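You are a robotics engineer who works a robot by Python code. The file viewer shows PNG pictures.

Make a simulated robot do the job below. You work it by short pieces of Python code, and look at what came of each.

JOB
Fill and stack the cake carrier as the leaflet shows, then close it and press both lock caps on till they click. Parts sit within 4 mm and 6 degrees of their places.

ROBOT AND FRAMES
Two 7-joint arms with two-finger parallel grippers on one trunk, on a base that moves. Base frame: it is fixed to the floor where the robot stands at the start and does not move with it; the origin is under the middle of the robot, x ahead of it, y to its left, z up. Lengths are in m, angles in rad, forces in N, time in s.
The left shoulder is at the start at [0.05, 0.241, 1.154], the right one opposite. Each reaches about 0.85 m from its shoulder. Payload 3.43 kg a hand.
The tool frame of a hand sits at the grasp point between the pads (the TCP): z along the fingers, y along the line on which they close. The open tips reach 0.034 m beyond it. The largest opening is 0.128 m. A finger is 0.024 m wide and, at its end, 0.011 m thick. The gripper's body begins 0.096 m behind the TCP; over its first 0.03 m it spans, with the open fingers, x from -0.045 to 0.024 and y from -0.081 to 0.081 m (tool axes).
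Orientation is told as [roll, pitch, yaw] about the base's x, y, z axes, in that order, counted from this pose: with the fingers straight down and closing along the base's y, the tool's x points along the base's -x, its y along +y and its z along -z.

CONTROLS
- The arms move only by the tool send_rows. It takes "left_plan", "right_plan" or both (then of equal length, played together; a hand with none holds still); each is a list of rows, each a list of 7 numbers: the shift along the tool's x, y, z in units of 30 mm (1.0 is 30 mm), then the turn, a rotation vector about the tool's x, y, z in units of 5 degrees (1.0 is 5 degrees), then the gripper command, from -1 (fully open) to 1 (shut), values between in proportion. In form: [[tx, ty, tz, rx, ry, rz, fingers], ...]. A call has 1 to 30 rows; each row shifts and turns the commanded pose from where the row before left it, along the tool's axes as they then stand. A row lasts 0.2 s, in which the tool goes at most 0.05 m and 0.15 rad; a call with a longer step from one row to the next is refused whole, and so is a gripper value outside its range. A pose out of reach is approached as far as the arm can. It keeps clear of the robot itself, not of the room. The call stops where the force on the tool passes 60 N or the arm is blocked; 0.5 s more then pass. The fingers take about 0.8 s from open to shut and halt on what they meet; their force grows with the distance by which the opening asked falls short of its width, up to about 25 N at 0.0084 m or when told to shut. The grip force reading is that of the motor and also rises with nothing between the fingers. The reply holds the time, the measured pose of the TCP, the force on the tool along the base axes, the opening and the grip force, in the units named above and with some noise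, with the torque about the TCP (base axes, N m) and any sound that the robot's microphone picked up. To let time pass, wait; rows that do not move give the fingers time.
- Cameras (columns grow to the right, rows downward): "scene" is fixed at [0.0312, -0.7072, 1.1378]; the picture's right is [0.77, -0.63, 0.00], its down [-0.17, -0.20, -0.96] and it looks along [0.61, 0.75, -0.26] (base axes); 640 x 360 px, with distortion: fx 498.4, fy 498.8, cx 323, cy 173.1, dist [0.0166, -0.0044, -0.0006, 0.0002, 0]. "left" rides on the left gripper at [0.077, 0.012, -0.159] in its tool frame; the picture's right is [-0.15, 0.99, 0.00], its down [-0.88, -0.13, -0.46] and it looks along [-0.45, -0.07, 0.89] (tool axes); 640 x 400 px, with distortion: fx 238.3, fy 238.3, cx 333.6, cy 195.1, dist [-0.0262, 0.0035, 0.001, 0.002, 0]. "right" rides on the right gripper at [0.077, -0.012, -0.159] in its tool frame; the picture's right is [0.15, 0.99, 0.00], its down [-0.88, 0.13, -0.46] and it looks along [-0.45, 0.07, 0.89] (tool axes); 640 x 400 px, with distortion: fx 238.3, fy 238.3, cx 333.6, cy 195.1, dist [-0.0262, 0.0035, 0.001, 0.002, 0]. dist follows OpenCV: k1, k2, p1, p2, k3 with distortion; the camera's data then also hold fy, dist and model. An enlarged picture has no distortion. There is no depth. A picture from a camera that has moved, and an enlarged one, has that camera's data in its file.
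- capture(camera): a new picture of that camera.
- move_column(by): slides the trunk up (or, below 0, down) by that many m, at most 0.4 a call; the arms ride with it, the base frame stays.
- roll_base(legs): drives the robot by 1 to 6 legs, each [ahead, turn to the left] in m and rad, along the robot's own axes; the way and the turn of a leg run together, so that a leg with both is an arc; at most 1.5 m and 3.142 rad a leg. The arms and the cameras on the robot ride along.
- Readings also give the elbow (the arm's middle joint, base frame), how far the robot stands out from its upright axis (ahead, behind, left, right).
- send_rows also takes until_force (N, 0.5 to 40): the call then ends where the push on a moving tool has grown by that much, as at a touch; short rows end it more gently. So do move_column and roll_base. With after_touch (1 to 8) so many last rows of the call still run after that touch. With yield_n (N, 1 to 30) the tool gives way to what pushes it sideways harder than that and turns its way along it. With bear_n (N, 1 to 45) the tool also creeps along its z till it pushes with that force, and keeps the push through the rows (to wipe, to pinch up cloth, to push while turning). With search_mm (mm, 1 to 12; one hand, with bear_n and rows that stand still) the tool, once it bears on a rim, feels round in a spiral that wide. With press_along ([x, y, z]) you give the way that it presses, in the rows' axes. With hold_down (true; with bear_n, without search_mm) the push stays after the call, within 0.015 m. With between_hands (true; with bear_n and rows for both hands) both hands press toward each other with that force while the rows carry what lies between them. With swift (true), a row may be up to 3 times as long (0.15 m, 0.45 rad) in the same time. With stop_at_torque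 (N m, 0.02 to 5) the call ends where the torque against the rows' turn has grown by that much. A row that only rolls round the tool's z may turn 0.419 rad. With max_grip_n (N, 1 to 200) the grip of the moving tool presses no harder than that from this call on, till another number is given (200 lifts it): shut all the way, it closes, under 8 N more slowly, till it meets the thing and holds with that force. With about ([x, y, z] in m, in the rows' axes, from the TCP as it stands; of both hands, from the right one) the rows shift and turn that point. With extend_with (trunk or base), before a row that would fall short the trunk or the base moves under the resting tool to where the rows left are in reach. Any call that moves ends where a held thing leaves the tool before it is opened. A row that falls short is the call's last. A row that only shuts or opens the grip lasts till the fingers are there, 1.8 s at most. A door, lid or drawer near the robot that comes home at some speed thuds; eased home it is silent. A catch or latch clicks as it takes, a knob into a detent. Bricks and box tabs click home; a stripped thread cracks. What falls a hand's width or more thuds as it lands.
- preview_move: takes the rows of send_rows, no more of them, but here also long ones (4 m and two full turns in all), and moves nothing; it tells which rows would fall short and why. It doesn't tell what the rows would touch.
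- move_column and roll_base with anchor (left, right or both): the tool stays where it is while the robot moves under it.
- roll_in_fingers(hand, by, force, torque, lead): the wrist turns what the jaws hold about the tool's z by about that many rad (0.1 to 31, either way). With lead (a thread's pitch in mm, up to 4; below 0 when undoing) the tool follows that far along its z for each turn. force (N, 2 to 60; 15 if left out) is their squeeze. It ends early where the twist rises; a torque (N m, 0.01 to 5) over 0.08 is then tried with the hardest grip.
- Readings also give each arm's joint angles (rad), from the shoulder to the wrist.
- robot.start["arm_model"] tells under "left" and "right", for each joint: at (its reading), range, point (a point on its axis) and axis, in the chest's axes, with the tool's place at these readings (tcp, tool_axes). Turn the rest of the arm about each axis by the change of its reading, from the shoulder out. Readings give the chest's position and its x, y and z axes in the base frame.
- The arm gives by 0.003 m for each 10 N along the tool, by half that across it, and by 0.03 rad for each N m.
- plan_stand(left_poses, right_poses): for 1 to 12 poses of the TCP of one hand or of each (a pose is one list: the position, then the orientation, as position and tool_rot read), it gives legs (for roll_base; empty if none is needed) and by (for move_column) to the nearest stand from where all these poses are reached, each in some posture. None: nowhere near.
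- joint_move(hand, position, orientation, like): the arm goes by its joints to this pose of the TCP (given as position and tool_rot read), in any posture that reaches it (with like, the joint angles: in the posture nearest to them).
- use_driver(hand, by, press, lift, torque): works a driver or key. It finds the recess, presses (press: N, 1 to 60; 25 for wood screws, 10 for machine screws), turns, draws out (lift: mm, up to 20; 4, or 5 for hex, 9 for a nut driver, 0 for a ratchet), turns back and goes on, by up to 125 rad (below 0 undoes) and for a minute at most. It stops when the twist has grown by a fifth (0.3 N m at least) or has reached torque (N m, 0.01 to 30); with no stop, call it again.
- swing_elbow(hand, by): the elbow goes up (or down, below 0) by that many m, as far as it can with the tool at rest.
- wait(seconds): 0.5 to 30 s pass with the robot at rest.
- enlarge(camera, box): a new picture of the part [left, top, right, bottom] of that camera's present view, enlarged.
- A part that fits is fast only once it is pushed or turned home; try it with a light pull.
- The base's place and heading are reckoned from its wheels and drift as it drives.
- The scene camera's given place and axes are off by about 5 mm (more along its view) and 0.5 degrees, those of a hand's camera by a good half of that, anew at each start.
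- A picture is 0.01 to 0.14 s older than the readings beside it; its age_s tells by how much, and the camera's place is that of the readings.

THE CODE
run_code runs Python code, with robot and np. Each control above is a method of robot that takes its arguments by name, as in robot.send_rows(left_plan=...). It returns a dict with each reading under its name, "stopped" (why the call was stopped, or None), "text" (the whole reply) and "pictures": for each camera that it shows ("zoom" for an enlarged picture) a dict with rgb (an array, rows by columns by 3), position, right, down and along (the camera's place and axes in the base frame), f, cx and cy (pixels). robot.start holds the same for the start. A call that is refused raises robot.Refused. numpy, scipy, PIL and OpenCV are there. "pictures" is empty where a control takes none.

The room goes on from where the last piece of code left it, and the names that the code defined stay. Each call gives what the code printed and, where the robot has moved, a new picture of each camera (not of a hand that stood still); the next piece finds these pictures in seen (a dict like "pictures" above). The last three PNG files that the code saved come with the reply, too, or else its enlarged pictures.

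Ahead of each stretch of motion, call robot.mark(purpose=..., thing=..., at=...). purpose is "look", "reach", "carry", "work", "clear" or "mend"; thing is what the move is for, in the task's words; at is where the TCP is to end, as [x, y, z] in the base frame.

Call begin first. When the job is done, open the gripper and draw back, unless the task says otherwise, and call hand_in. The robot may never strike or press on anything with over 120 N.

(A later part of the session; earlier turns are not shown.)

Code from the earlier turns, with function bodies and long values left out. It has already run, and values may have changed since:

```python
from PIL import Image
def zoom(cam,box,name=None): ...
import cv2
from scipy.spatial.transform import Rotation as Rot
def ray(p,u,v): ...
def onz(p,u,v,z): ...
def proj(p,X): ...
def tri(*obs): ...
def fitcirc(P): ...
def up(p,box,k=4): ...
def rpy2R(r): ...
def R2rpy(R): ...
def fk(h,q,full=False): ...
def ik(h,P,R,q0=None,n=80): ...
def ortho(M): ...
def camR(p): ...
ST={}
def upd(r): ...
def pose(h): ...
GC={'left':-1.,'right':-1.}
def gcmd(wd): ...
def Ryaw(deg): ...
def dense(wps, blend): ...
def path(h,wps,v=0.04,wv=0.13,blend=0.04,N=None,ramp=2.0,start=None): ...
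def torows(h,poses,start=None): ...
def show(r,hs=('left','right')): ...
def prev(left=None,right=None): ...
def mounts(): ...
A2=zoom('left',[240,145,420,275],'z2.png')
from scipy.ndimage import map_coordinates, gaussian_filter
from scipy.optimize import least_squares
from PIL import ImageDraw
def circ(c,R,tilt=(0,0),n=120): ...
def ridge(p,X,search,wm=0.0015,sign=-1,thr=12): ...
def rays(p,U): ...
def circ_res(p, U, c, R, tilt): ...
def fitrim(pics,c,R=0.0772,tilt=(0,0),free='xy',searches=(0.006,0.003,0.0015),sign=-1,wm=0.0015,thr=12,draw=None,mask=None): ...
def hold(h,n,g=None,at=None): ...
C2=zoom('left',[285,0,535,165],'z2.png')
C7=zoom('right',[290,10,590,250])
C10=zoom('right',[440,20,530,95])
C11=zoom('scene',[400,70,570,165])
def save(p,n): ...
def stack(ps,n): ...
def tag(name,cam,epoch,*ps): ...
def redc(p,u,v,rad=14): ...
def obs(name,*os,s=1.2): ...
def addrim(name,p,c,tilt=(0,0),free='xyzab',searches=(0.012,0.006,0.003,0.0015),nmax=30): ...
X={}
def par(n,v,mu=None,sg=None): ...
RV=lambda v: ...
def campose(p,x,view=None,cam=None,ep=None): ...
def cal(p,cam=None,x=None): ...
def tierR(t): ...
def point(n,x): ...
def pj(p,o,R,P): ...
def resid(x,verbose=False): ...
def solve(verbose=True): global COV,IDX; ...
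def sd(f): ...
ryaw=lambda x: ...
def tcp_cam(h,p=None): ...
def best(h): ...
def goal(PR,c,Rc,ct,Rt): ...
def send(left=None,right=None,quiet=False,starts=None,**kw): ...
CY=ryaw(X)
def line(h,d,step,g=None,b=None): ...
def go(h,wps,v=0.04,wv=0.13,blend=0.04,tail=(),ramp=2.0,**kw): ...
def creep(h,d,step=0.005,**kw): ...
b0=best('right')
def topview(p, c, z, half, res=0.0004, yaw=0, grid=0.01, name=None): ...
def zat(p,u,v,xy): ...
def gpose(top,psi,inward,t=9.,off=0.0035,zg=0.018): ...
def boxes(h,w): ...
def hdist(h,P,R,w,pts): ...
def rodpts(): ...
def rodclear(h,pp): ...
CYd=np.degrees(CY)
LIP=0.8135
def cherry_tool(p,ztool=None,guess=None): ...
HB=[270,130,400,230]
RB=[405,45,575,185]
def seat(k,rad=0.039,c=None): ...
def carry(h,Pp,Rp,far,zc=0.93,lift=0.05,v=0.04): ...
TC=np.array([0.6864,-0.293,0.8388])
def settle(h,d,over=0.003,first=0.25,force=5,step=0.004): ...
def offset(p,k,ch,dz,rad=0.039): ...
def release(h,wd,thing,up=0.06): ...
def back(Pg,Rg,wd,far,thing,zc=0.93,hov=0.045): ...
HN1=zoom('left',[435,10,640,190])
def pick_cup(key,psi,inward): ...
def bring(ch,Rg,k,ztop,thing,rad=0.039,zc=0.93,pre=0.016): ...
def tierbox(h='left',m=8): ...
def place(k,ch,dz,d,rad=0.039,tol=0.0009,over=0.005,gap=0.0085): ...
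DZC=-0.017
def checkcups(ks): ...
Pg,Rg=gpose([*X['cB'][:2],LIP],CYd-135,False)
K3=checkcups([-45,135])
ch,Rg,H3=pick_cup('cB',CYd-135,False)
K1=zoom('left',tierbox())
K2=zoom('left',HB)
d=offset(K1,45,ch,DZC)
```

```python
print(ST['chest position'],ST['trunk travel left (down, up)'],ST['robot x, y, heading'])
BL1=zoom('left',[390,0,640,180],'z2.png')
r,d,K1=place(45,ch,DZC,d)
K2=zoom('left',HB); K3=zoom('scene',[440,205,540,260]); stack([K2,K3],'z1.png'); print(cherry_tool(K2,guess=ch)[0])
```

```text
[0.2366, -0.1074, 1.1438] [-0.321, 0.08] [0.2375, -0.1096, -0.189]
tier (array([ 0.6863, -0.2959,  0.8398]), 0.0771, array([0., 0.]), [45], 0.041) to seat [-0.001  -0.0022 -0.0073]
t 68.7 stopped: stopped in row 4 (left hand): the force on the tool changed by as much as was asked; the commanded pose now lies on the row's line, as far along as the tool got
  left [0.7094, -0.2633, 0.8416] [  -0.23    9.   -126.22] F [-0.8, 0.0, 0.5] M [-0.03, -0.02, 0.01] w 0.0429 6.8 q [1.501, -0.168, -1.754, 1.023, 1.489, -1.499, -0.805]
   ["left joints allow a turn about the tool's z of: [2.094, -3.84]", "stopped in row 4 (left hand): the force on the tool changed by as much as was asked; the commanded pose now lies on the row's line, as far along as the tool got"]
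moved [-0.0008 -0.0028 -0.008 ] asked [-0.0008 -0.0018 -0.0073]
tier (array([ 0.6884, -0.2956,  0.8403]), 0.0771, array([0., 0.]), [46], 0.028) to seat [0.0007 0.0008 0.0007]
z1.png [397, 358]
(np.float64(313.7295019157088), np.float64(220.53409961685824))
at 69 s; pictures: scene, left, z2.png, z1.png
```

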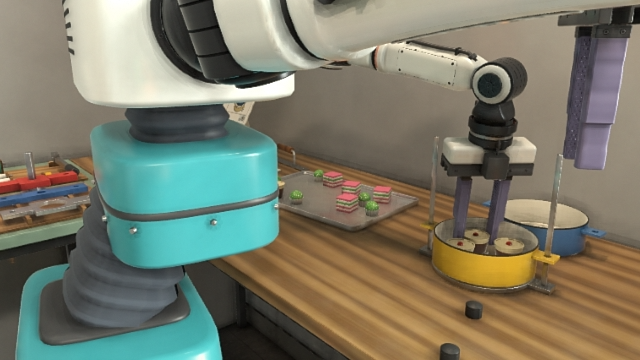

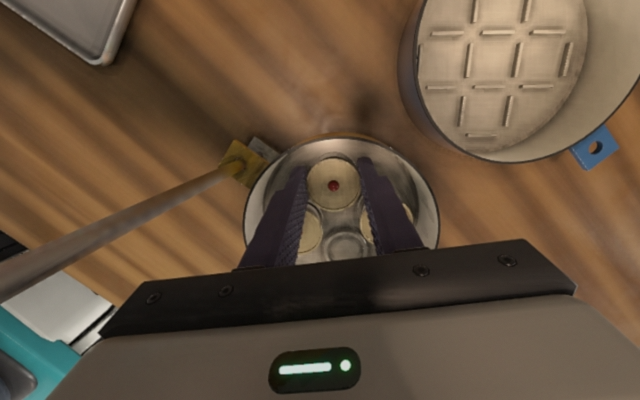

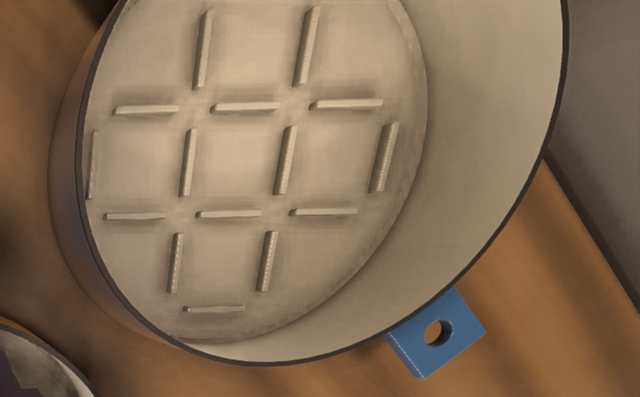

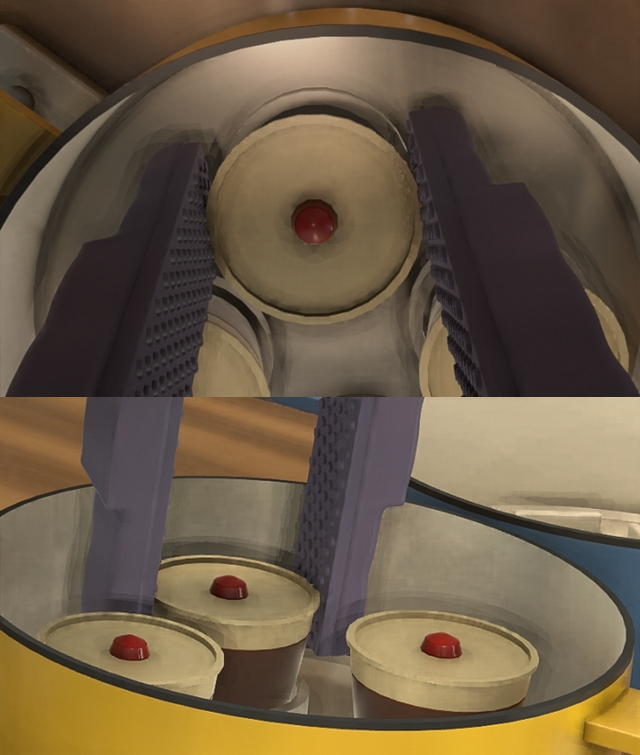

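```python
qs=cal(K3,'scene'); zc_=[zat(qs,*redc(qs,u,v,25),seat(k))[2] for u,v,k in((229,190,45),(130,250,135),(441,248,-45))]; print(zc_)
assert abs(zc_[0]-zc_[2])<0.0015
release('left',0.053,'dessert cup')
Pg,Rg=gpose([*X['cA'][:2],LIP],CYd-135,True)
r=back(Pg,Rg,0.062,True,'dessert cup')
K3=checkcups([-45,135,45]); TR1=zoom('left',[150,0,520,245])
ch,Rg,H3=pick_cup('cA',CYd-135,True)
r=bring(ch,Rg,-135,0.8235,'dessert cup')
K1=zoom('left',tierbox()); K2=zoom('left',HB); stack([H3,K2],'z1.png'); stack([K3,TR1],'z2.png'); print(cherry_tool(K2,guess=ch)[0])
d=offset(K1,-135,ch,DZC)
```

```text
[np.float64(0.8231690055205485), np.float64(0.824527118749641), np.float64(0.8234548099135188)]
rows 16 rod clearance 0.0108
t 74.4 stopped: None
  left [0.6279, 0.2143, 0.8793] [   0.     -8.82 -126.17] F [-0.4, 0.4, 0.2] M [-0.01, -0.04, -0.03] w 0.061 0.0 q [1.525, 1.569, -1.66, 2.077, 1.66, -1.443, -1.52]
   ["left joints allow a turn about the tool's z of: [1.396, -4.538]"]
-45 off [-0.0008 -0.0011]
135 off [ 0.0015 -0.0003]
45 off [-0.0013 -0.0011]
t 77.6 stopped: None
  left [0.628, 0.2101, 0.8314] [   0.     -9.11 -126.22] F [0.11, 0.13, -0.03] M [-0.01, 0.01, 0.02] w 0.0428 7.0 q [1.424, 1.529, -1.721, 2.042, 1.593, -1.299, -1.522]
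   ["left joints allow a turn about the tool's z of: [1.396, -4.538]"]
cherry px (np.float64(309.07133507853405), np.float64(195.42539267015707)) in tool [0.0035 0.0002 0.0155]
rows 20 rod clearance 0.0155
t 82.0 stopped: None
  left [0.6655, -0.3255, 0.8558] [   0.06   -8.88 -126.05] F [-0.5, -0.5, 0.0] M [0.01, -0.02, 0.03] w 0.0428 7.3 q [1.457, -0.166, -1.644, 1.018, 1.621, -1.36, -0.84]
   ["left joints allow a turn about the tool's z of: [2.094, -3.84]"]
z1.png [397, 397]
z2.png [397, 397]
(np.float64(308.8276343335659), np.float64(195.36008374040475))
tier (array([ 0.6873, -0.2939,  0.839 ]), 0.0771, array([0., 0.]), [58], 0.032) to seat [-0.0028 -0.0003 -0.0162]
at 82 s; pictures: scene, left, z1.png, z2.png
```

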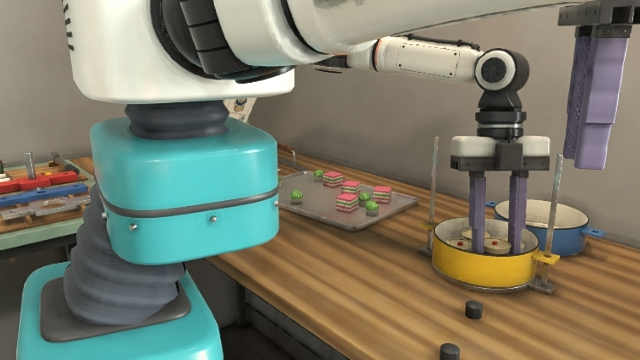

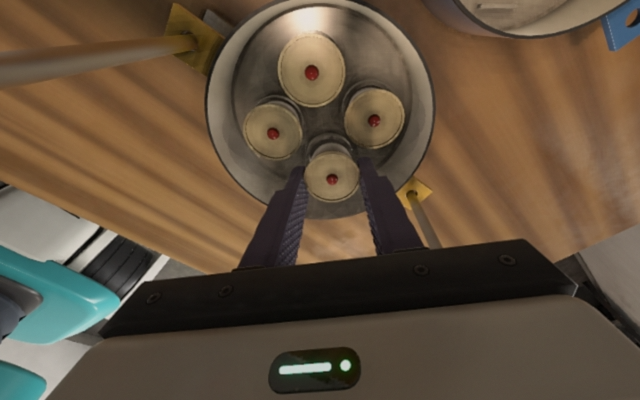

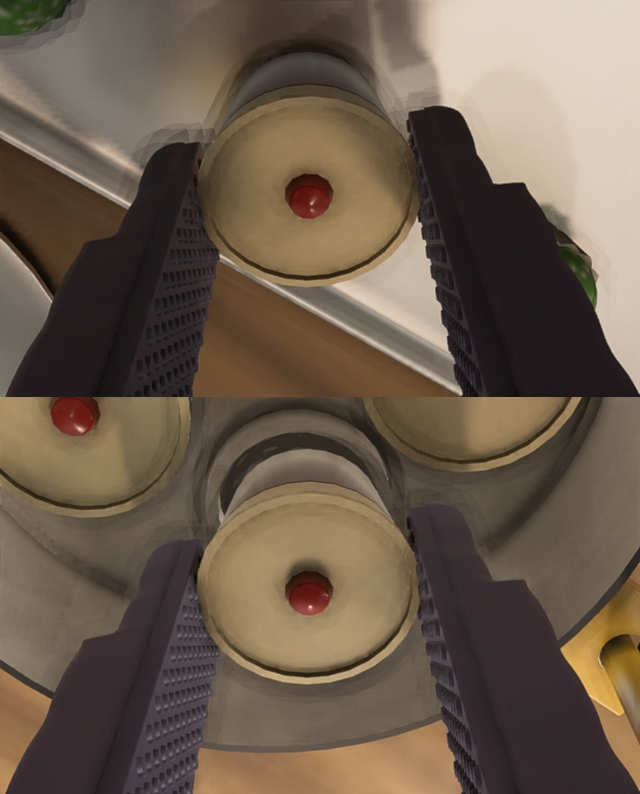

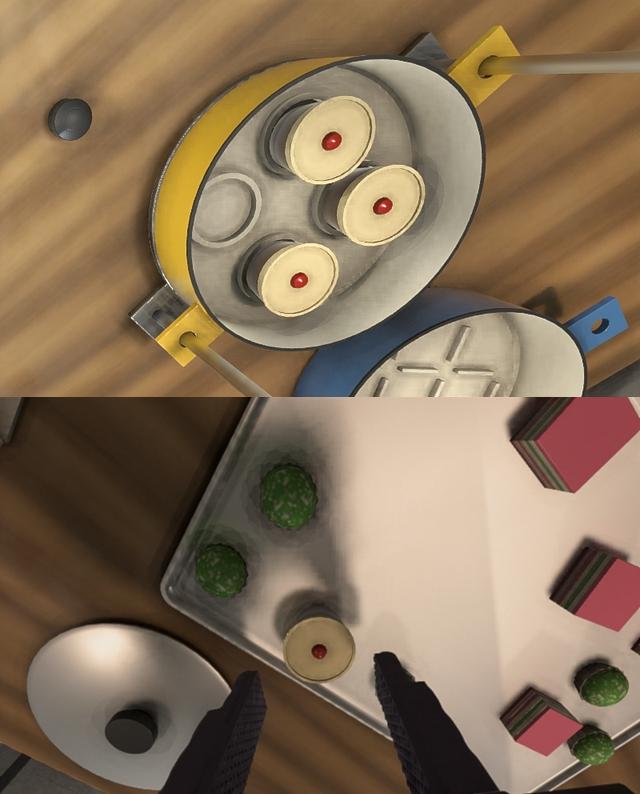

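```python
r,d,K1=place(-135,ch,DZC,d)
K2=zoom('left',HB); K3=zoom('scene',[440,205,540,260]); stack([K1,K3],'z1.png'); print(cherry_tool(K2,guess=ch)[0])
from scipy import ndimage as ndi
from scipy.spatial import ConvexHull
def pinkc(p,X0):
    a=gaussian_filter(p['rgb'].astype(float),(0.6,0.6,0)); s=(a[...,0]-a[...,1])/(a[...,0]+1)
    u,v=proj(p,X0)[0].round().astype(int); s0=np.median(s[max(v-3,0):v+4,max(u-3,0):u+4])
    m=ndi.binary_opening((s>0.72*s0)&(a[...,2]>0.93*a[...,1]),iterations=2); lab,_=ndi.label(m); m=ndi.binary_fill_holes(lab==lab[v,u])
    c=max(cv2.findContours(m.astype(np.uint8),cv2.RETR_EXTERNAL,cv2.CHAIN_APPROX_NONE)[0],key=len)[:,0].astype(float)
    c=c[(c[:,0]>1)&(c[:,1]>1)&(c[:,0]<m.shape[1]-2)&(c[:,1]<m.shape[0]-2)]
    return c[::max(1,len(c)//100)]
def slab(c,yaw,s,t):
    K=np.array([[i*s/2,j*s/2,k] for i in(-1,1) for j in(-1,1) for k in(0,-t)]); return K@RV([0,0,yaw]).T+c
def fitcube(ps,c,yaw,free='xyw',s=0.0335,t=0.0044,draw=None):
    x=dict(x=c[0],y=c[1],z=c[2],w=yaw,s=s,t=t); E=[pinkc(p,np.array(c)) for p in ps]
    def res(v):
        y=dict(x); y.update(zip(free,v)); out=[]
        for p,e in zip(ps,E):
            U=proj(p,slab([y['x'],y['y'],y['z']],y['w'],y['s'],y['t'])); eq=ConvexHull(U).equations
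            out.append(((e@eq[:,:2].T+eq[:,2]).max(1)+0.5)/(p['f']/((np.array(c)-p['position'])@p['along']))*1000)
        return np.concatenate(out)
    v=[x[k] for k in free]
    for fs in(1.5,0.3): v=least_squares(res,v,loss='cauchy',f_scale=fs,x_scale=[0.03 if k=='w' else 0.001 for k in free],diff_step=1e-5).x
    x.update(zip(free,v))
    if draw:
        im=Image.fromarray(ps[0]['rgb']).copy(); dd=ImageDraw.Draw(im); U=proj(ps[0],slab([x['x'],x['y'],x['z']],x['w'],x['s'],x['t'])); hv=ConvexHull(U).vertices
        dd.line([tuple(U[i]) for i in list(hv)+[hv[0]]],fill=(0,255,255)); [dd.point(tuple(e),fill=(0,255,0)) for e in E[0]]; im.save(draw)
    return np.array([x['x'],x['y'],x['z']]),round(np.degrees(x['w']),2),round(x['s'],5),round(x['t'],5),round(float(np.median(np.abs(res(v)))),3)
Q={}
for k,(x_,y_,w_) in {'Q1':(0.70,0.044,17),'Q2':(0.772,0.112,26),'Q3':(0.791,0.201,4),'Q4':(0.798,0.038,31)}.items():
    f=fitcube([cal(C2),cal(A2)],[x_,y_,0.812],np.radians(w_),free='xyzws'); print(k,f); Q[k]=f
im=topview(cal(BL1,'left'),fitrim([cal(BL1,'left')],X['B'][:3],R=0.0771,free='xyz')[0],fitrim([cal(BL1,'left')],X['B'][:3],R=0.0771,free='xyz')[0][2]-0.0418,0.08,0.0002,X['B'][5]+np.pi/4,name='z2.png')
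print(fitrim([cal(BL1,'left')],X['B'][:3],R=0.0771,free='xyz'),X['B'])
```

```text
tier (array([ 0.6868, -0.2943,  0.8407]), 0.0771, array([0., 0.]), [58], 0.024) to seat [ 0.0002 -0.0009 -0.0086]
t 84.4 stopped: stopped in row 5 (left hand): the force on the tool changed by as much as was asked; the commanded pose now lies on the row's line, as far along as the tool got
  left [0.664, -0.3264, 0.8382] [   0.     -8.94 -126.17] F [0.3, -0.1, -0.9] M [0.03, -0.03, 0.03] w 0.0428 7.2 q [1.452, -0.169, -1.686, 1.021, 1.639, -1.321, -0.834]
   ["left joints allow a turn about the tool's z of: [2.094, -3.84]", "stopped in row 5 (left hand): the force on the tool changed by as much as was asked; the commanded pose now lies on the row's line, as far along as the tool got"]
moved [ 0.0009 -0.0011 -0.0107] asked [ 0.0002 -0.0007 -0.0086]
tier (array([ 0.6873, -0.2946,  0.84  ]), 0.0771, array([0., 0.]), [65], 0.026) to seat [ 0.0002 -0.0004  0.0004]
z1.png [397, 358]
(np.float64(308.82528891910266), np.float64(197.41196464989804))
Q1 (array([0.6996, 0.0443, 0.8153]), np.float64(17.17), np.float64(0.03333), 0.0044, 0.222)
Q2 (array([0.7731, 0.1129, 0.8143]), np.float64(26.08), np.float64(0.0328), 0.0044, 0.244)
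Q3 (array([0.7915, 0.2006, 0.8137]), np.float64(6.78), np.float64(0.03287), 0.0044, 0.242)
Q4 (array([0.7991, 0.0381, 0.8141]), np.float64(31.76), np.float64(0.03265), 0.0044, 0.243)
(array([ 0.8704, -0.2874,  0.8333]), 0.0771, array([0., 0.]), [69], 0.049) [ 0.8698 -0.2851  0.8307 -0.     -0.      0.025 ]
at 84 s; pictures: scene, left, z1.png, z2.png
```

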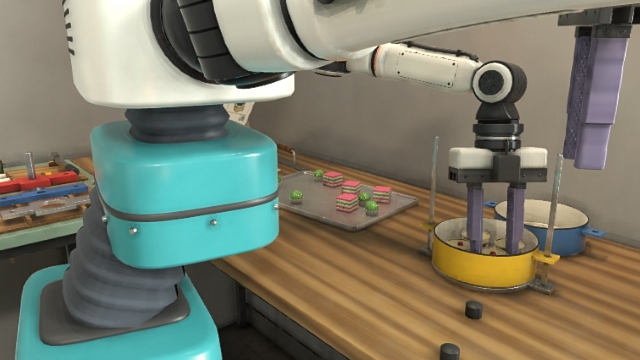

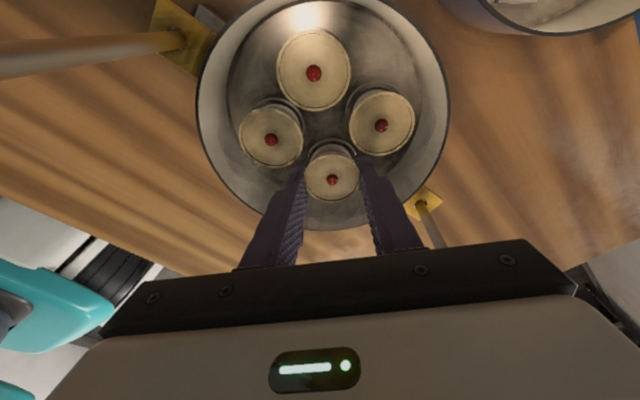

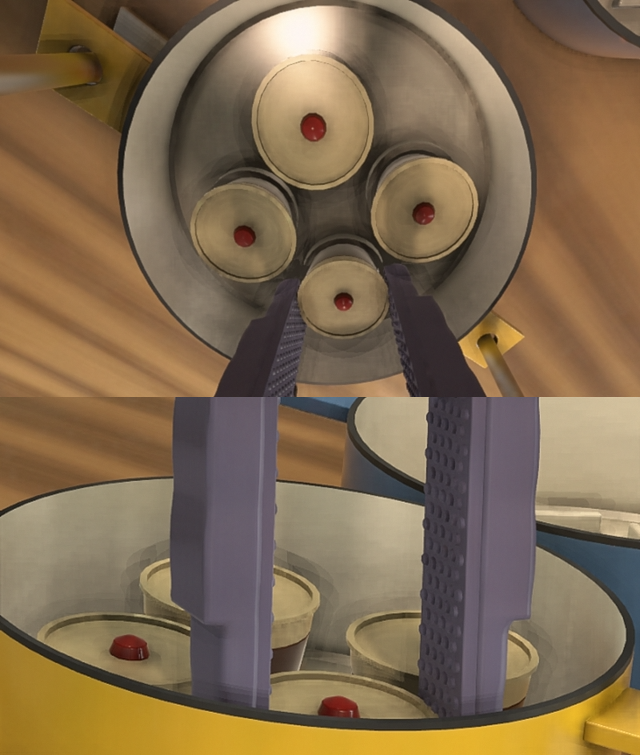

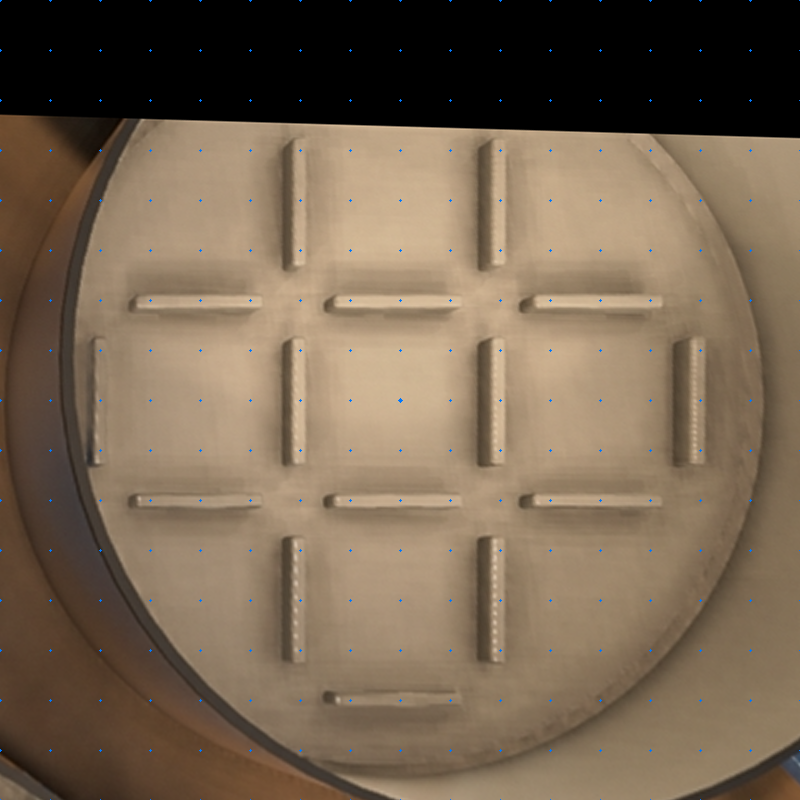

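```python
release('left',0.053,'dessert cup')
QZ=0.814; QT=dict(t=7.,off=0.002,zg=0.018)
Pg,Rg=gpose([*Q['Q1'][0][:2],QZ],Q['Q1'][1],True,**QT)
r=back(Pg,Rg,0.05,False,'layered square')
K3=checkcups([-45,135,45,-135]); save(K3,'z1.png')
B=X['B']; yb=B[5]; PB=np.array([B[0]-0.0765*np.cos(yb),B[1]-0.0765*np.sin(yb)-0.0005,0.833]); RBl=Ryaw(np.degrees(yb)-90)
b=best('right'); pp=path('right',[((0.78,-0.297,1.05),RBl,gcmd(0.014)),(PB+[0,0,0.14],RBl),(PB+[0,0,0.055],RBl)],start=b,blend=[0.05,0.03]); print('rod clearance',rodclear('right',pp)); assert rodclear('right',pp)>0.02
robot.mark(purpose='reach',thing='blue tier',at=list(map(float,PB)))
r=send(right=pp,starts={'right':b}); print(ST['right_elbow'])
M1=zoom('right',[290,10,560,250]); M2=zoom('scene',[460,170,620,260]); stack([M1,M2],'z2.png')
print(fitrim([cal(M1,'right')],B[:3],R=0.0771,free='xyz'),B[:3],tcp_cam('right')[0],pose('right')[0],PB)
```

```text
rows 25 rod clearance 0.0122
t 91.9 stopped: None
  left [0.702, 0.0444, 0.8773] [ 0.11 -6.82 16.9 ] F [0.2, -0.4, 0.7] M [0.01, 0.01, 0.0] w 0.0501 0.1 q [1.609, 0.93, -1.765, 2.026, 1.398, -1.417, 1.604]
   ["left joints allow a turn about the tool's z of: [4.538, -1.396]"]
-45 off [-0.0008 -0.0011]
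135 off [ 0.0015 -0.0003]
45 off [-0.0013 -0.0011]
-135 off [-0.0008  0.    ]
rod clearance 0.0313
t 95.5 stopped: None
  right [0.7946, -0.2866, 0.8904] [  0.06  -0.23 -88.41] F [0.5, -0.6, 0.6] M [0.0, 0.02, -0.03] w 0.0148 0.1 q [1.553, 0.162, -1.656, 0.965, -1.539, 1.489, -0.984]
   ["right joints allow a turn about the tool's z of: [4.014, -1.92]"]
[0.5362, -0.4425, 1.1479]
z2.png [397, 358]
(array([ 0.8706, -0.2844,  0.832 ]), 0.0771, array([0., 0.]), [84], 0.045) [ 0.8698 -0.2851  0.8307] [ 0.7952 -0.2865  0.8897] [ 0.7946 -0.2866  0.8904] [ 0.7934 -0.2876  0.833 ]
at 96 s; pictures: scene, right, left, z1.png, z2.png
```

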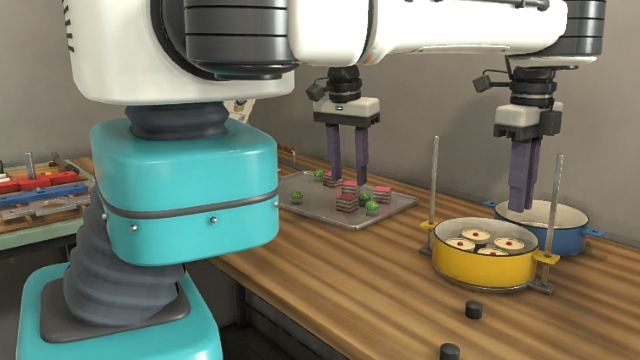

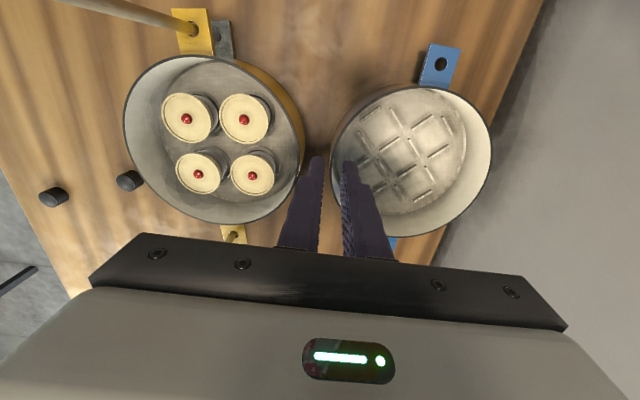

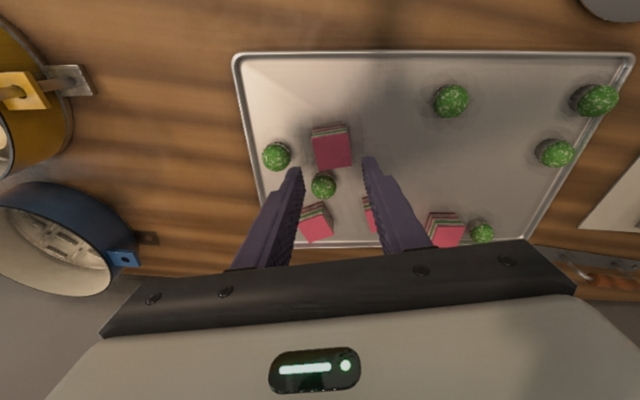

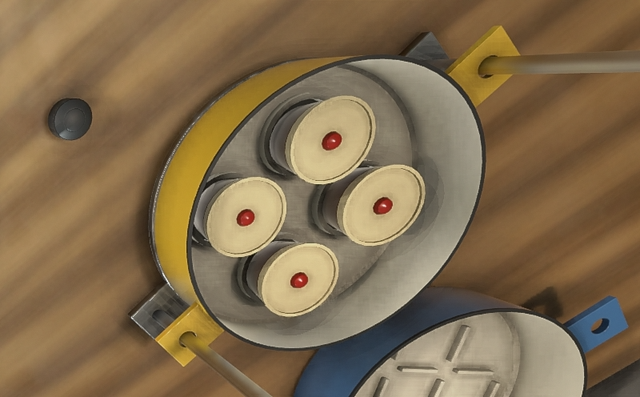

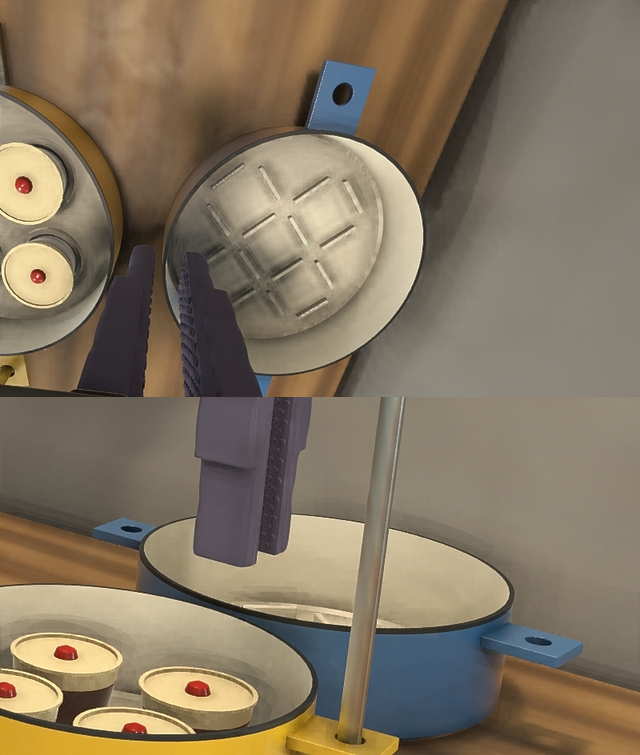

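```python
M3=zoom('right',[110,0,320,250]); M4=zoom('right',[150,0,250,62]); M5=zoom('right',[195,205,275,255])
c=fitrim([cal(M1,'right')],B[:3],R=0.0771,free='xyz')[0]; Pc,Rc=tcp_cam('right'); b=best('right')
dd=np.array([c[0]-0.0767*np.cos(yb),c[1]-0.0767*np.sin(yb),c[2]+0.001])-Pc; print(dd)
r=go('right',[(b[0]+dd,RBl)],v=0.02,quiet=True)
r=send(right=hold('right',1,1.0),max_grip_n=200)
N1=zoom('right',[290,10,590,250]); N2=zoom('right',[440,20,530,95]); stack([N1,N2],'z1.png'); stack([M3,M4,M5],'z2.png')
print(fitrim([cal(N1,'right')],B[:3],R=0.0771,free='xyzab'),tcp_cam('right')[0])
```

```text
[-0.0013  0.0002 -0.0567]
t 97.8 stopped: None
  right [0.7931, -0.2871, 0.8299] [ -0.06   0.17 -88.58] F [-0.04, -0.16, 0.39] M [0.02, 0.01, 0.01] w 0.0025 25.4 q [1.456, 0.143, -1.688, 0.915, -1.578, 1.395, -1.007]
   ["right joints allow a turn about the tool's z of: [4.014, -1.92]"]
z1.png [397, 397]
z2.png [397, 397, 397]
(array([ 0.8692, -0.2834,  0.8304]), 0.0771, array([ 0.2104, -0.1729]), [57], 0.034) [ 0.794 -0.286  0.829]
at 98 s; pictures: scene, right, z1.png, z2.png
```

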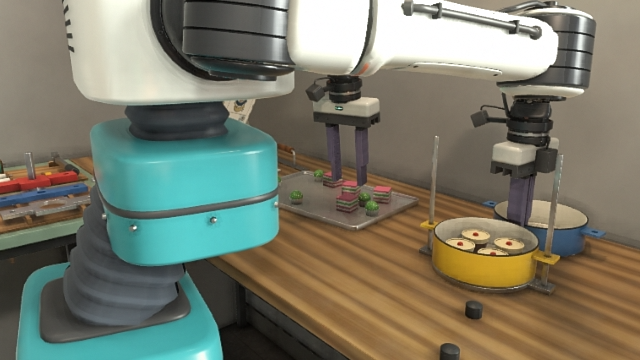

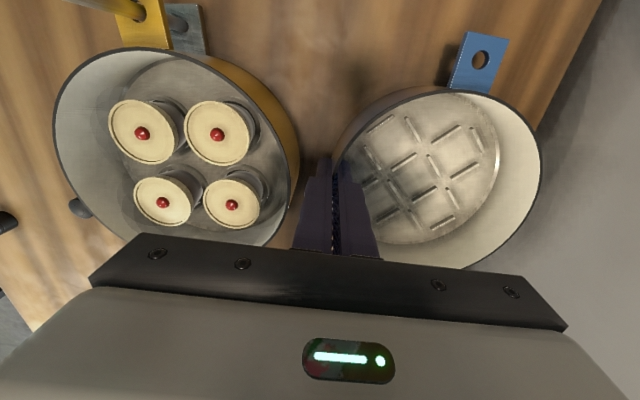

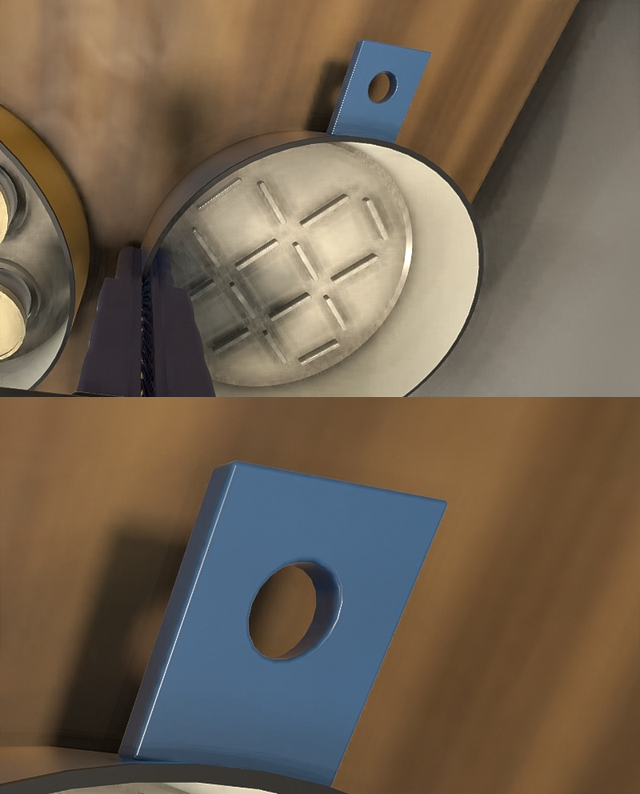

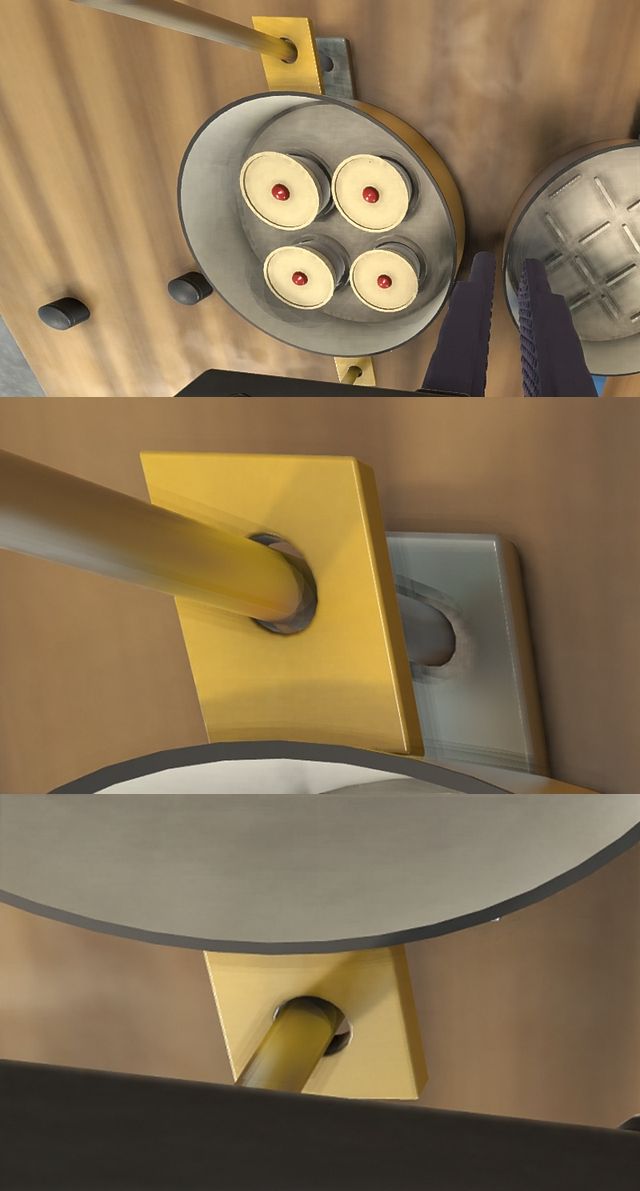

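```python
def inhand(h,prim,phole,uv,guess,side=1):
    q=cal(prim,h); P,R=tcp_cam(h,prim); f=fitrim([q],P+R@guess,R=0.0771,free='xyzab',searches=(0.008,0.004,0.002,0.0012)); c=f[0]; Rt=RV([*np.radians(f[2]),0]); n=Rt[:,2]
    o,d=ray(cal(phole,h),*uv); H=o+d*((c-n*X['shape'][2]-o)@n)/(d@n); e2=(H-(c-n*X['shape'][2]))*side; L=np.linalg.norm(e2); e2/=L
    Rw=np.stack([np.cross(e2,n),e2,n],1); print('in hand',R.T@(c-P),np.degrees(Rot.from_matrix(R.T@Rw).as_rotvec()),'hole at',round(L,4),f[3:])
    return R.T@(c-P),R.T@Rw
Yh=inhand('right',C7,C10,(303,205.5),[0.004,0.075,-0.002]); Bh=inhand('right',N1,N2,(295,214),[0.001,0.075,-0.002])
print('yellow world at success',b0[0]+b0[1]@Yh[0],np.degrees(Rot.from_matrix(b0[1]@Yh[1]).as_rotvec()))
TGc=b0[0]+b0[1]@Yh[0]; TGR=b0[1]@Yh[1]
Rt=TGR@Bh[1].T; Pt=TGc+[0,0,0.001]-Rt@Bh[0]; print(Pt,np.degrees(R2rpy(Rt)))
b=best('right')
pp=path('right',[(np.r_[b[0][:2],1.068],b[1]),(np.r_[Pt[:2],1.068],Rt),(Pt,Rt)],start=b,blend=[0.06,0.03],v=0.035); prev(right=pp)
robot.mark(purpose='carry',thing='blue tier',at=[float(Pt[0]),float(Pt[1]),0.889])
r=send(right=pp,starts={'right':b})
D1=zoom('right',[290,10,590,250]); D2=zoom('right',[440,20,530,95])
D5=zoom('scene',[400,110,480,155]); D6=zoom('scene',[520,130,600,175]); D7=zoom('scene',[410,110,590,200]); D9=zoom('right',[365,35,465,100])
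stack([D2,D9],'z1.png'); stack([D5,D6],'z2.png'); print(best('right')[0]-Pt)
```

```text
in hand [ 0.0011  0.0753 -0.0011] [126.5634 127.6806  -0.4304] hole at 0.0952 ([62], 0.047)
in hand [ 0.0006  0.0753 -0.0016] [126.723  127.4307  -0.2691] hole at 0.0951 ([58], 0.027)
yellow world at success [ 0.6865 -0.294   1.002 ] [ 0.0829 -0.4732  8.6308]
[ 0.6123 -0.3063  1.0012] [  0.1551   0.1257 -81.0494]
15 rows: every row is in reach
t 101.7 stopped: None
  right [0.6111, -0.3057, 1.0041] [  0.23   0.11 -81.19] F [0.1, 0.4, -2.7] M [-0.04, 0.13, 0.0] w 0.0025 25.5 q [1.784, 0.632, -1.541, 1.92, -1.358, 1.653, -0.613]
   ["right joints allow a turn about the tool's z of: [3.665, -2.269]"]
z1.png [397, 397]
z2.png [358, 358]
[-0.0009  0.0003  0.0026]
at 102 s; pictures: scene, right, z1.png, z2.png
```

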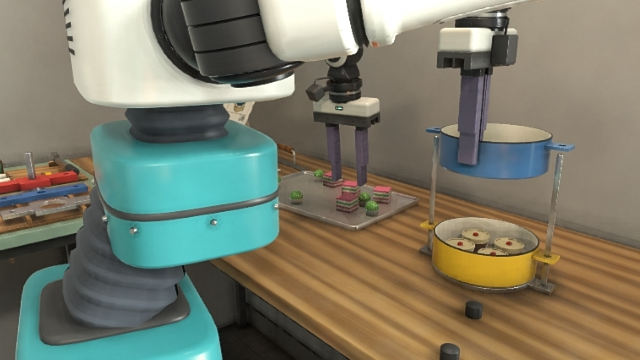

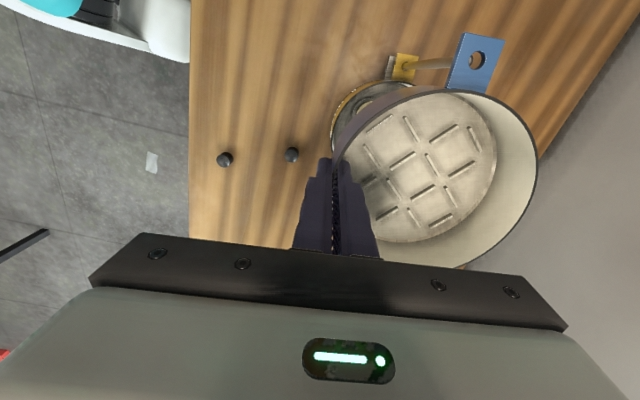

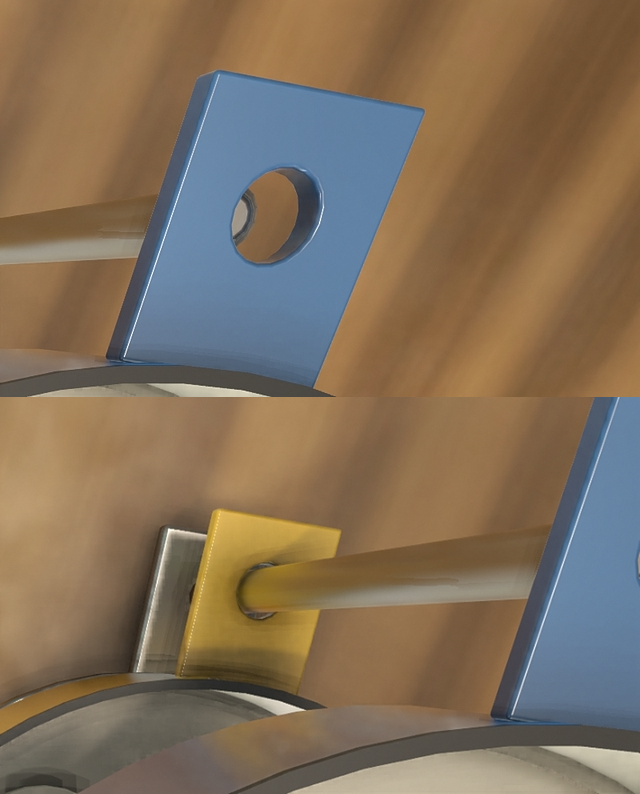

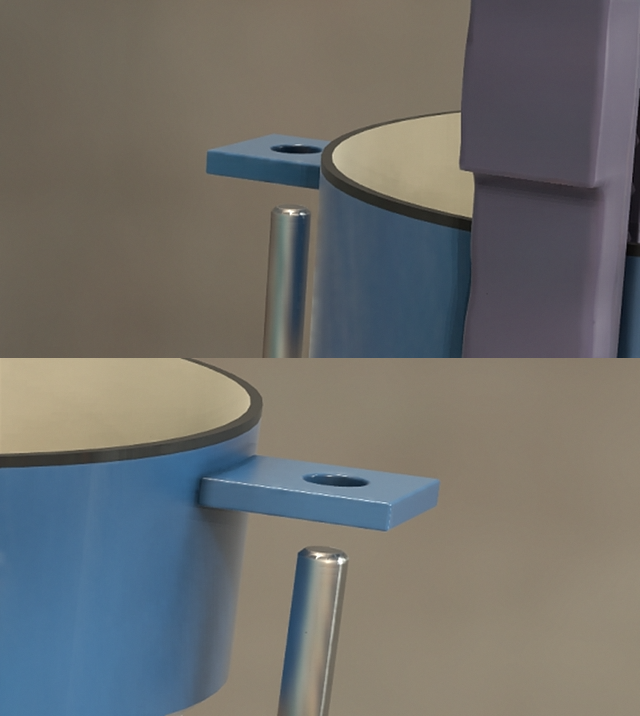

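```python
Bh2=inhand('right',D1,D2,(277,216),[0.001,0.075,0.001])
def local(t0,pts,rims,known,hz=None):
    # pts: (pic,cam,side,u,v) holes; rims: (pic,cam); known: (pic,cam,X,u,v,sigma px)
    hz=X['shape'][2] if hz is None else hz
    cams=sorted({c for _,c,*_ in pts+rims+known if c!='scene'}); E=[]
    for p,c in rims:
        q=cal(p,c); f=fitrim([q],t0[:3],R=0.0771,tilt=t0[3:5],free='xyzab',searches=(0.004,0.002,0.001)); U,_=ridge(q,circ(f[0],0.0771,np.radians(f[2])),0.001)
        U=U[np.abs(circ_res(q,U,f[0],0.0771,np.radians(f[2])))<0.0003]; E.append(U[::max(1,len(U)//30)]); print(c,f)
    C={id(p):cal(p,c) for p,c,*_ in pts+rims+known}
    def cam(p,c,v):
        q=dict(C[id(p)])
        if c!='scene':
            w=v[6+6*cams.index(c):][:6]; Rw=RV(w[3:]); q.update(position=q['position']+w[:3],right=Rw@q['right'],down=Rw@q['down'],along=Rw@q['along'])
        return q
    hole=lambda t,s:t[:3]+tierR(t)@np.array([0,s*X['shape'][1],-hz])
    def res(v):
        o=[(proj(cam(p,c,v),hole(v,s))[0]-[u,w])/1.2 for p,c,s,u,w in pts]+[(proj(cam(p,c,v),Xk)[0]-[u,w])/sg for p,c,Xk,u,w,sg in known]
        o+=[circ_res(cam(p,c,v),e,v[:3],0.0771,v[3:5])/0.0003 for (p,c),e in zip(rims,E)]
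        o+=[v[6:]/np.tile([0.001]*3+[0.002]*3,len(cams)),v[3:5]/0.05]
        return np.concatenate(o)
    s=least_squares(res,np.r_[t0,np.zeros(6*len(cams))],x_scale=1e-3,loss='soft_l1',f_scale=2); t=s.x[:6]
    print('pose',t[:3],np.degrees(t[3:]),'cost',round(2*s.cost,1),'pt res',s.fun[:2*len(pts+known)].round(1),'view',s.x[6:])
    print('rodL-hole',X['rodL']-hole(t,1),'rodR-hole',X['rodR']-hole(t,-1)); return t
P,R=tcp_cam('right'); Rw=R@Bh2[1]; n=Rw[:,2]; t0=np.r_[P+R@Bh2[0],-n[1],n[0],CY]; print(t0)
t=local(t0,[(D2,'right',1,277,216),(D5,'scene',1,296,149),(D6,'scene',-1,336,122)],[(D1,'right'),(D7,'scene')],[(D2,'right',X['rodL'],224,216,3)])
```

```text
in hand [0.0006 0.0753 0.0021] [126.8017 127.4319  -0.0995] hole at 0.0951 ([64], 0.036)
[ 0.6859 -0.2942  1.0018  0.0035 -0.0071  0.1531]
right (array([ 0.6859, -0.2942,  1.0019]), 0.0771, array([ 0.1712, -0.3526]), [64], 0.039)
scene (array([ 0.6859, -0.2942,  1.0016]), 0.0771, array([ 0.0431, -0.3022]), [80], 0.069)
pose [ 0.6853 -0.2946  1.0017] [-0.0226 -0.2587  8.4162] cost 15.2 pt res [-0.1  0.5 -0.9 -2.1 -0.2  0.7 -0.2  1.1] view [-0.0005 -0.0002 -0.0004 -0.001   0.     -0.0002]
rodL-hole [-0.      0.0004 -0.013 ] rodR-hole [ 0.0011  0.0008 -0.013 ]
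at 102 s; pictures: none, as the robot has not moved
```

```python
def insert(h,t,depth,force=6,pre=0.003,frac=0.9):
    b=best(h); C_=0.5*(X['rodL']+X['rodR']); ct=t[:3]+np.r_[frac*(C_[:2]-t[:2]),-pre]
    Pt,Rt=goal(b,t[:3],RV([0,0,t[5]]),ct,RV([0,0,t[5]+frac*(ryaw(X)-t[5])]))
    n=int(np.ceil((depth-pre)/0.005)); pp=[(Pt,Rt,GC[h])]+[(Pt-[0,0,(depth-pre)*(i+1)/n],Rt,GC[h]) for i in range(n)]
    r=send(**{h:pp},starts={h:b},until_force=force); print('moved',best(h)[0]-b[0]); return r,(Pt,Rt)
r,b1=insert('right',t,0.026)
D1=zoom('right',[290,10,590,250]); D2=zoom('right',[440,20,530,95]); D5=zoom('scene',[400,110,480,155]); D6=zoom('scene',[520,130,600,175])
save(D2,'z1.png'); stack([D5,D6],'z2.png'); f=fitrim([cal(D1,'right')],t[:3]-[0,0,0.026],R=0.0771,free='xyzab',searches=(0.01,0.004,0.002,0.001)); P,R=tcp_cam('right'); print(f,R.T@(f[0]-P))
```

```text
t 103.2 stopped: None
  right [0.6109, -0.3073, 0.9769] [  0.06   0.06 -81.02] F [1.1, 1.2, -2.5] M [0.0, 0.17, -0.07] w 0.0025 25.0 q [1.733, 0.639, -1.569, 1.941, -1.414, 1.613, -0.614]
   ["right joints allow a turn about the tool's z of: [3.665, -2.269]"]
moved [-0.0007 -0.0012 -0.0272]
z2.png [358, 358]
(array([ 0.6847, -0.2949,  0.9744]), 0.0771, array([ 0.0526, -0.1394]), [64], 0.028) [0.0004 0.0752 0.0019]
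at 103 s; pictures: scene, right, z1.png, z2.png
```

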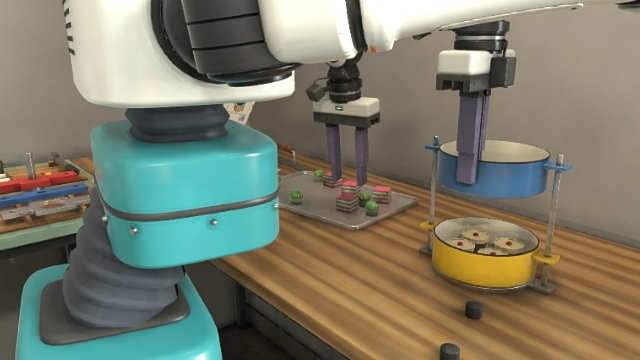

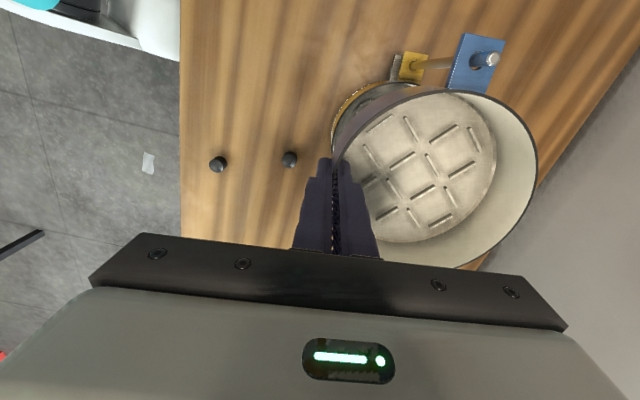

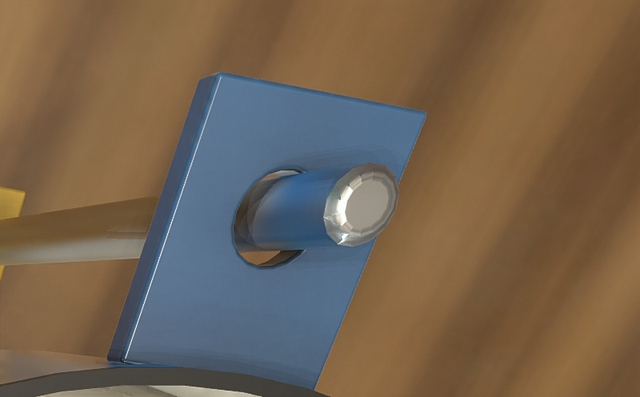

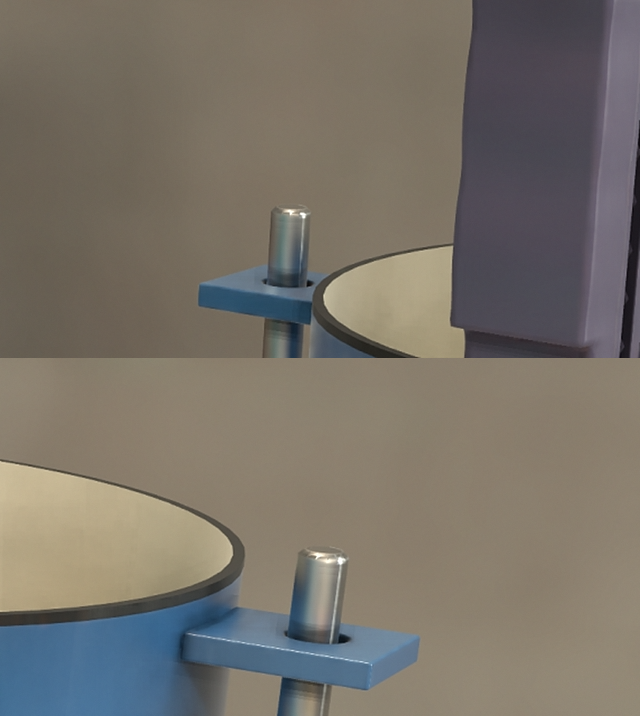

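```python
b=best('right')
r=go('right',[(b[0]+[0.0009,0.0008,-0.076],b[1])],v=0.016)
r=creep('right',[0,0,-0.018],step=0.003,until_force=6)
F1=zoom('right',[290,10,590,250]); F3=zoom('scene',[410,180,590,300],'z1.png')
print(fitrim([cal(F1,'right')],[0.686,-0.294,0.889],R=0.0771,free='xyzab'),fitrim([cal(F3,'scene')],[0.686,-0.294,0.889],R=0.0771,free='xyzab'),best('right')[0])
```

```text
t 105.1 stopped: None
  right [0.6106, -0.3072, 0.9018] [  0.     0.17 -80.84] F [-0.7, 0.9, -1.1] M [-0.04, 0.14, -0.02] w 0.0025 25.5 q [1.597, 0.639, -1.656, 1.953, -1.576, 1.497, -0.607]
   ["right joints allow a turn about the tool's z of: [3.491, -2.269]"]
t 106.6 stopped: stopped in row 5 (right hand): the force on the tool changed by as much as was asked; the commanded pose now lies on the row's line, as far along as the tool got
  right [0.6116, -0.3072, 0.8932] [  0.11   0.29 -80.84] F [-0.1, -1.5, 1.3] M [0.02, 0.12, 0.0] w 0.0025 25.0 q [1.581, 0.641, -1.663, 1.953, -1.595, 1.484, -0.609]
   ["right joints allow a turn about the tool's z of: [3.491, -2.269]", "stopped in row 5 (right hand): the force on the tool changed by as much as was asked; the commanded pose now lies on the row's line, as far along as the tool got"]
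(array([ 0.6875, -0.2934,  0.8902]), 0.0771, array([ 0.111 , -0.2835]), [64], 0.035) (array([ 0.6868, -0.2941,  0.891 ]), 0.0771, array([ 0.0932, -0.13  ]), [97], 0.065) [ 0.6124 -0.3066  0.8928]
at 107 s; pictures: scene, right, z1.png
```

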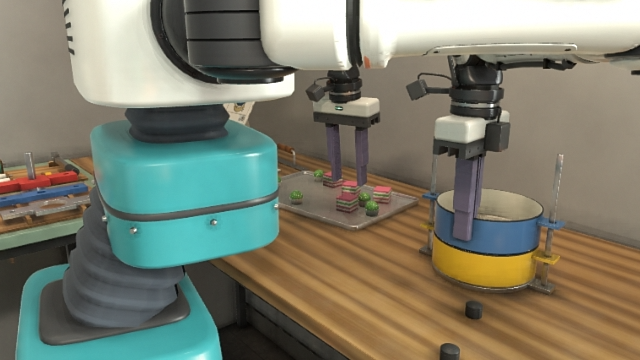

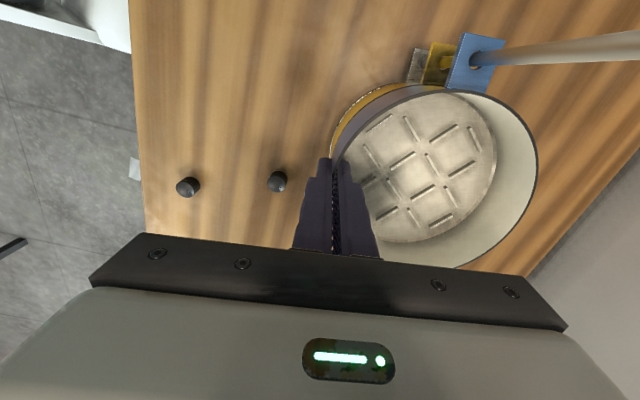

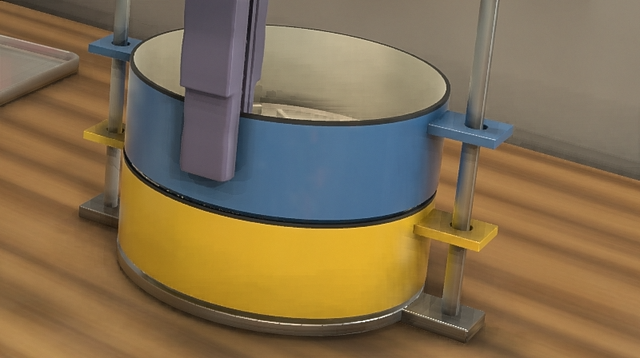

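```python
a1=zoom('scene',[420,225,500,270]); a2=zoom('scene',[480,230,560,275]); stack([a1,a2],'z1.png')
up(D7,(80,170,400,290),3).save('z2.png'); up(C11,(60,150,520,240),2).save('z3.png')
```

```text
z1.png [358, 358]
at 107 s; pictures: z1.png, z2.png, z3.png
```

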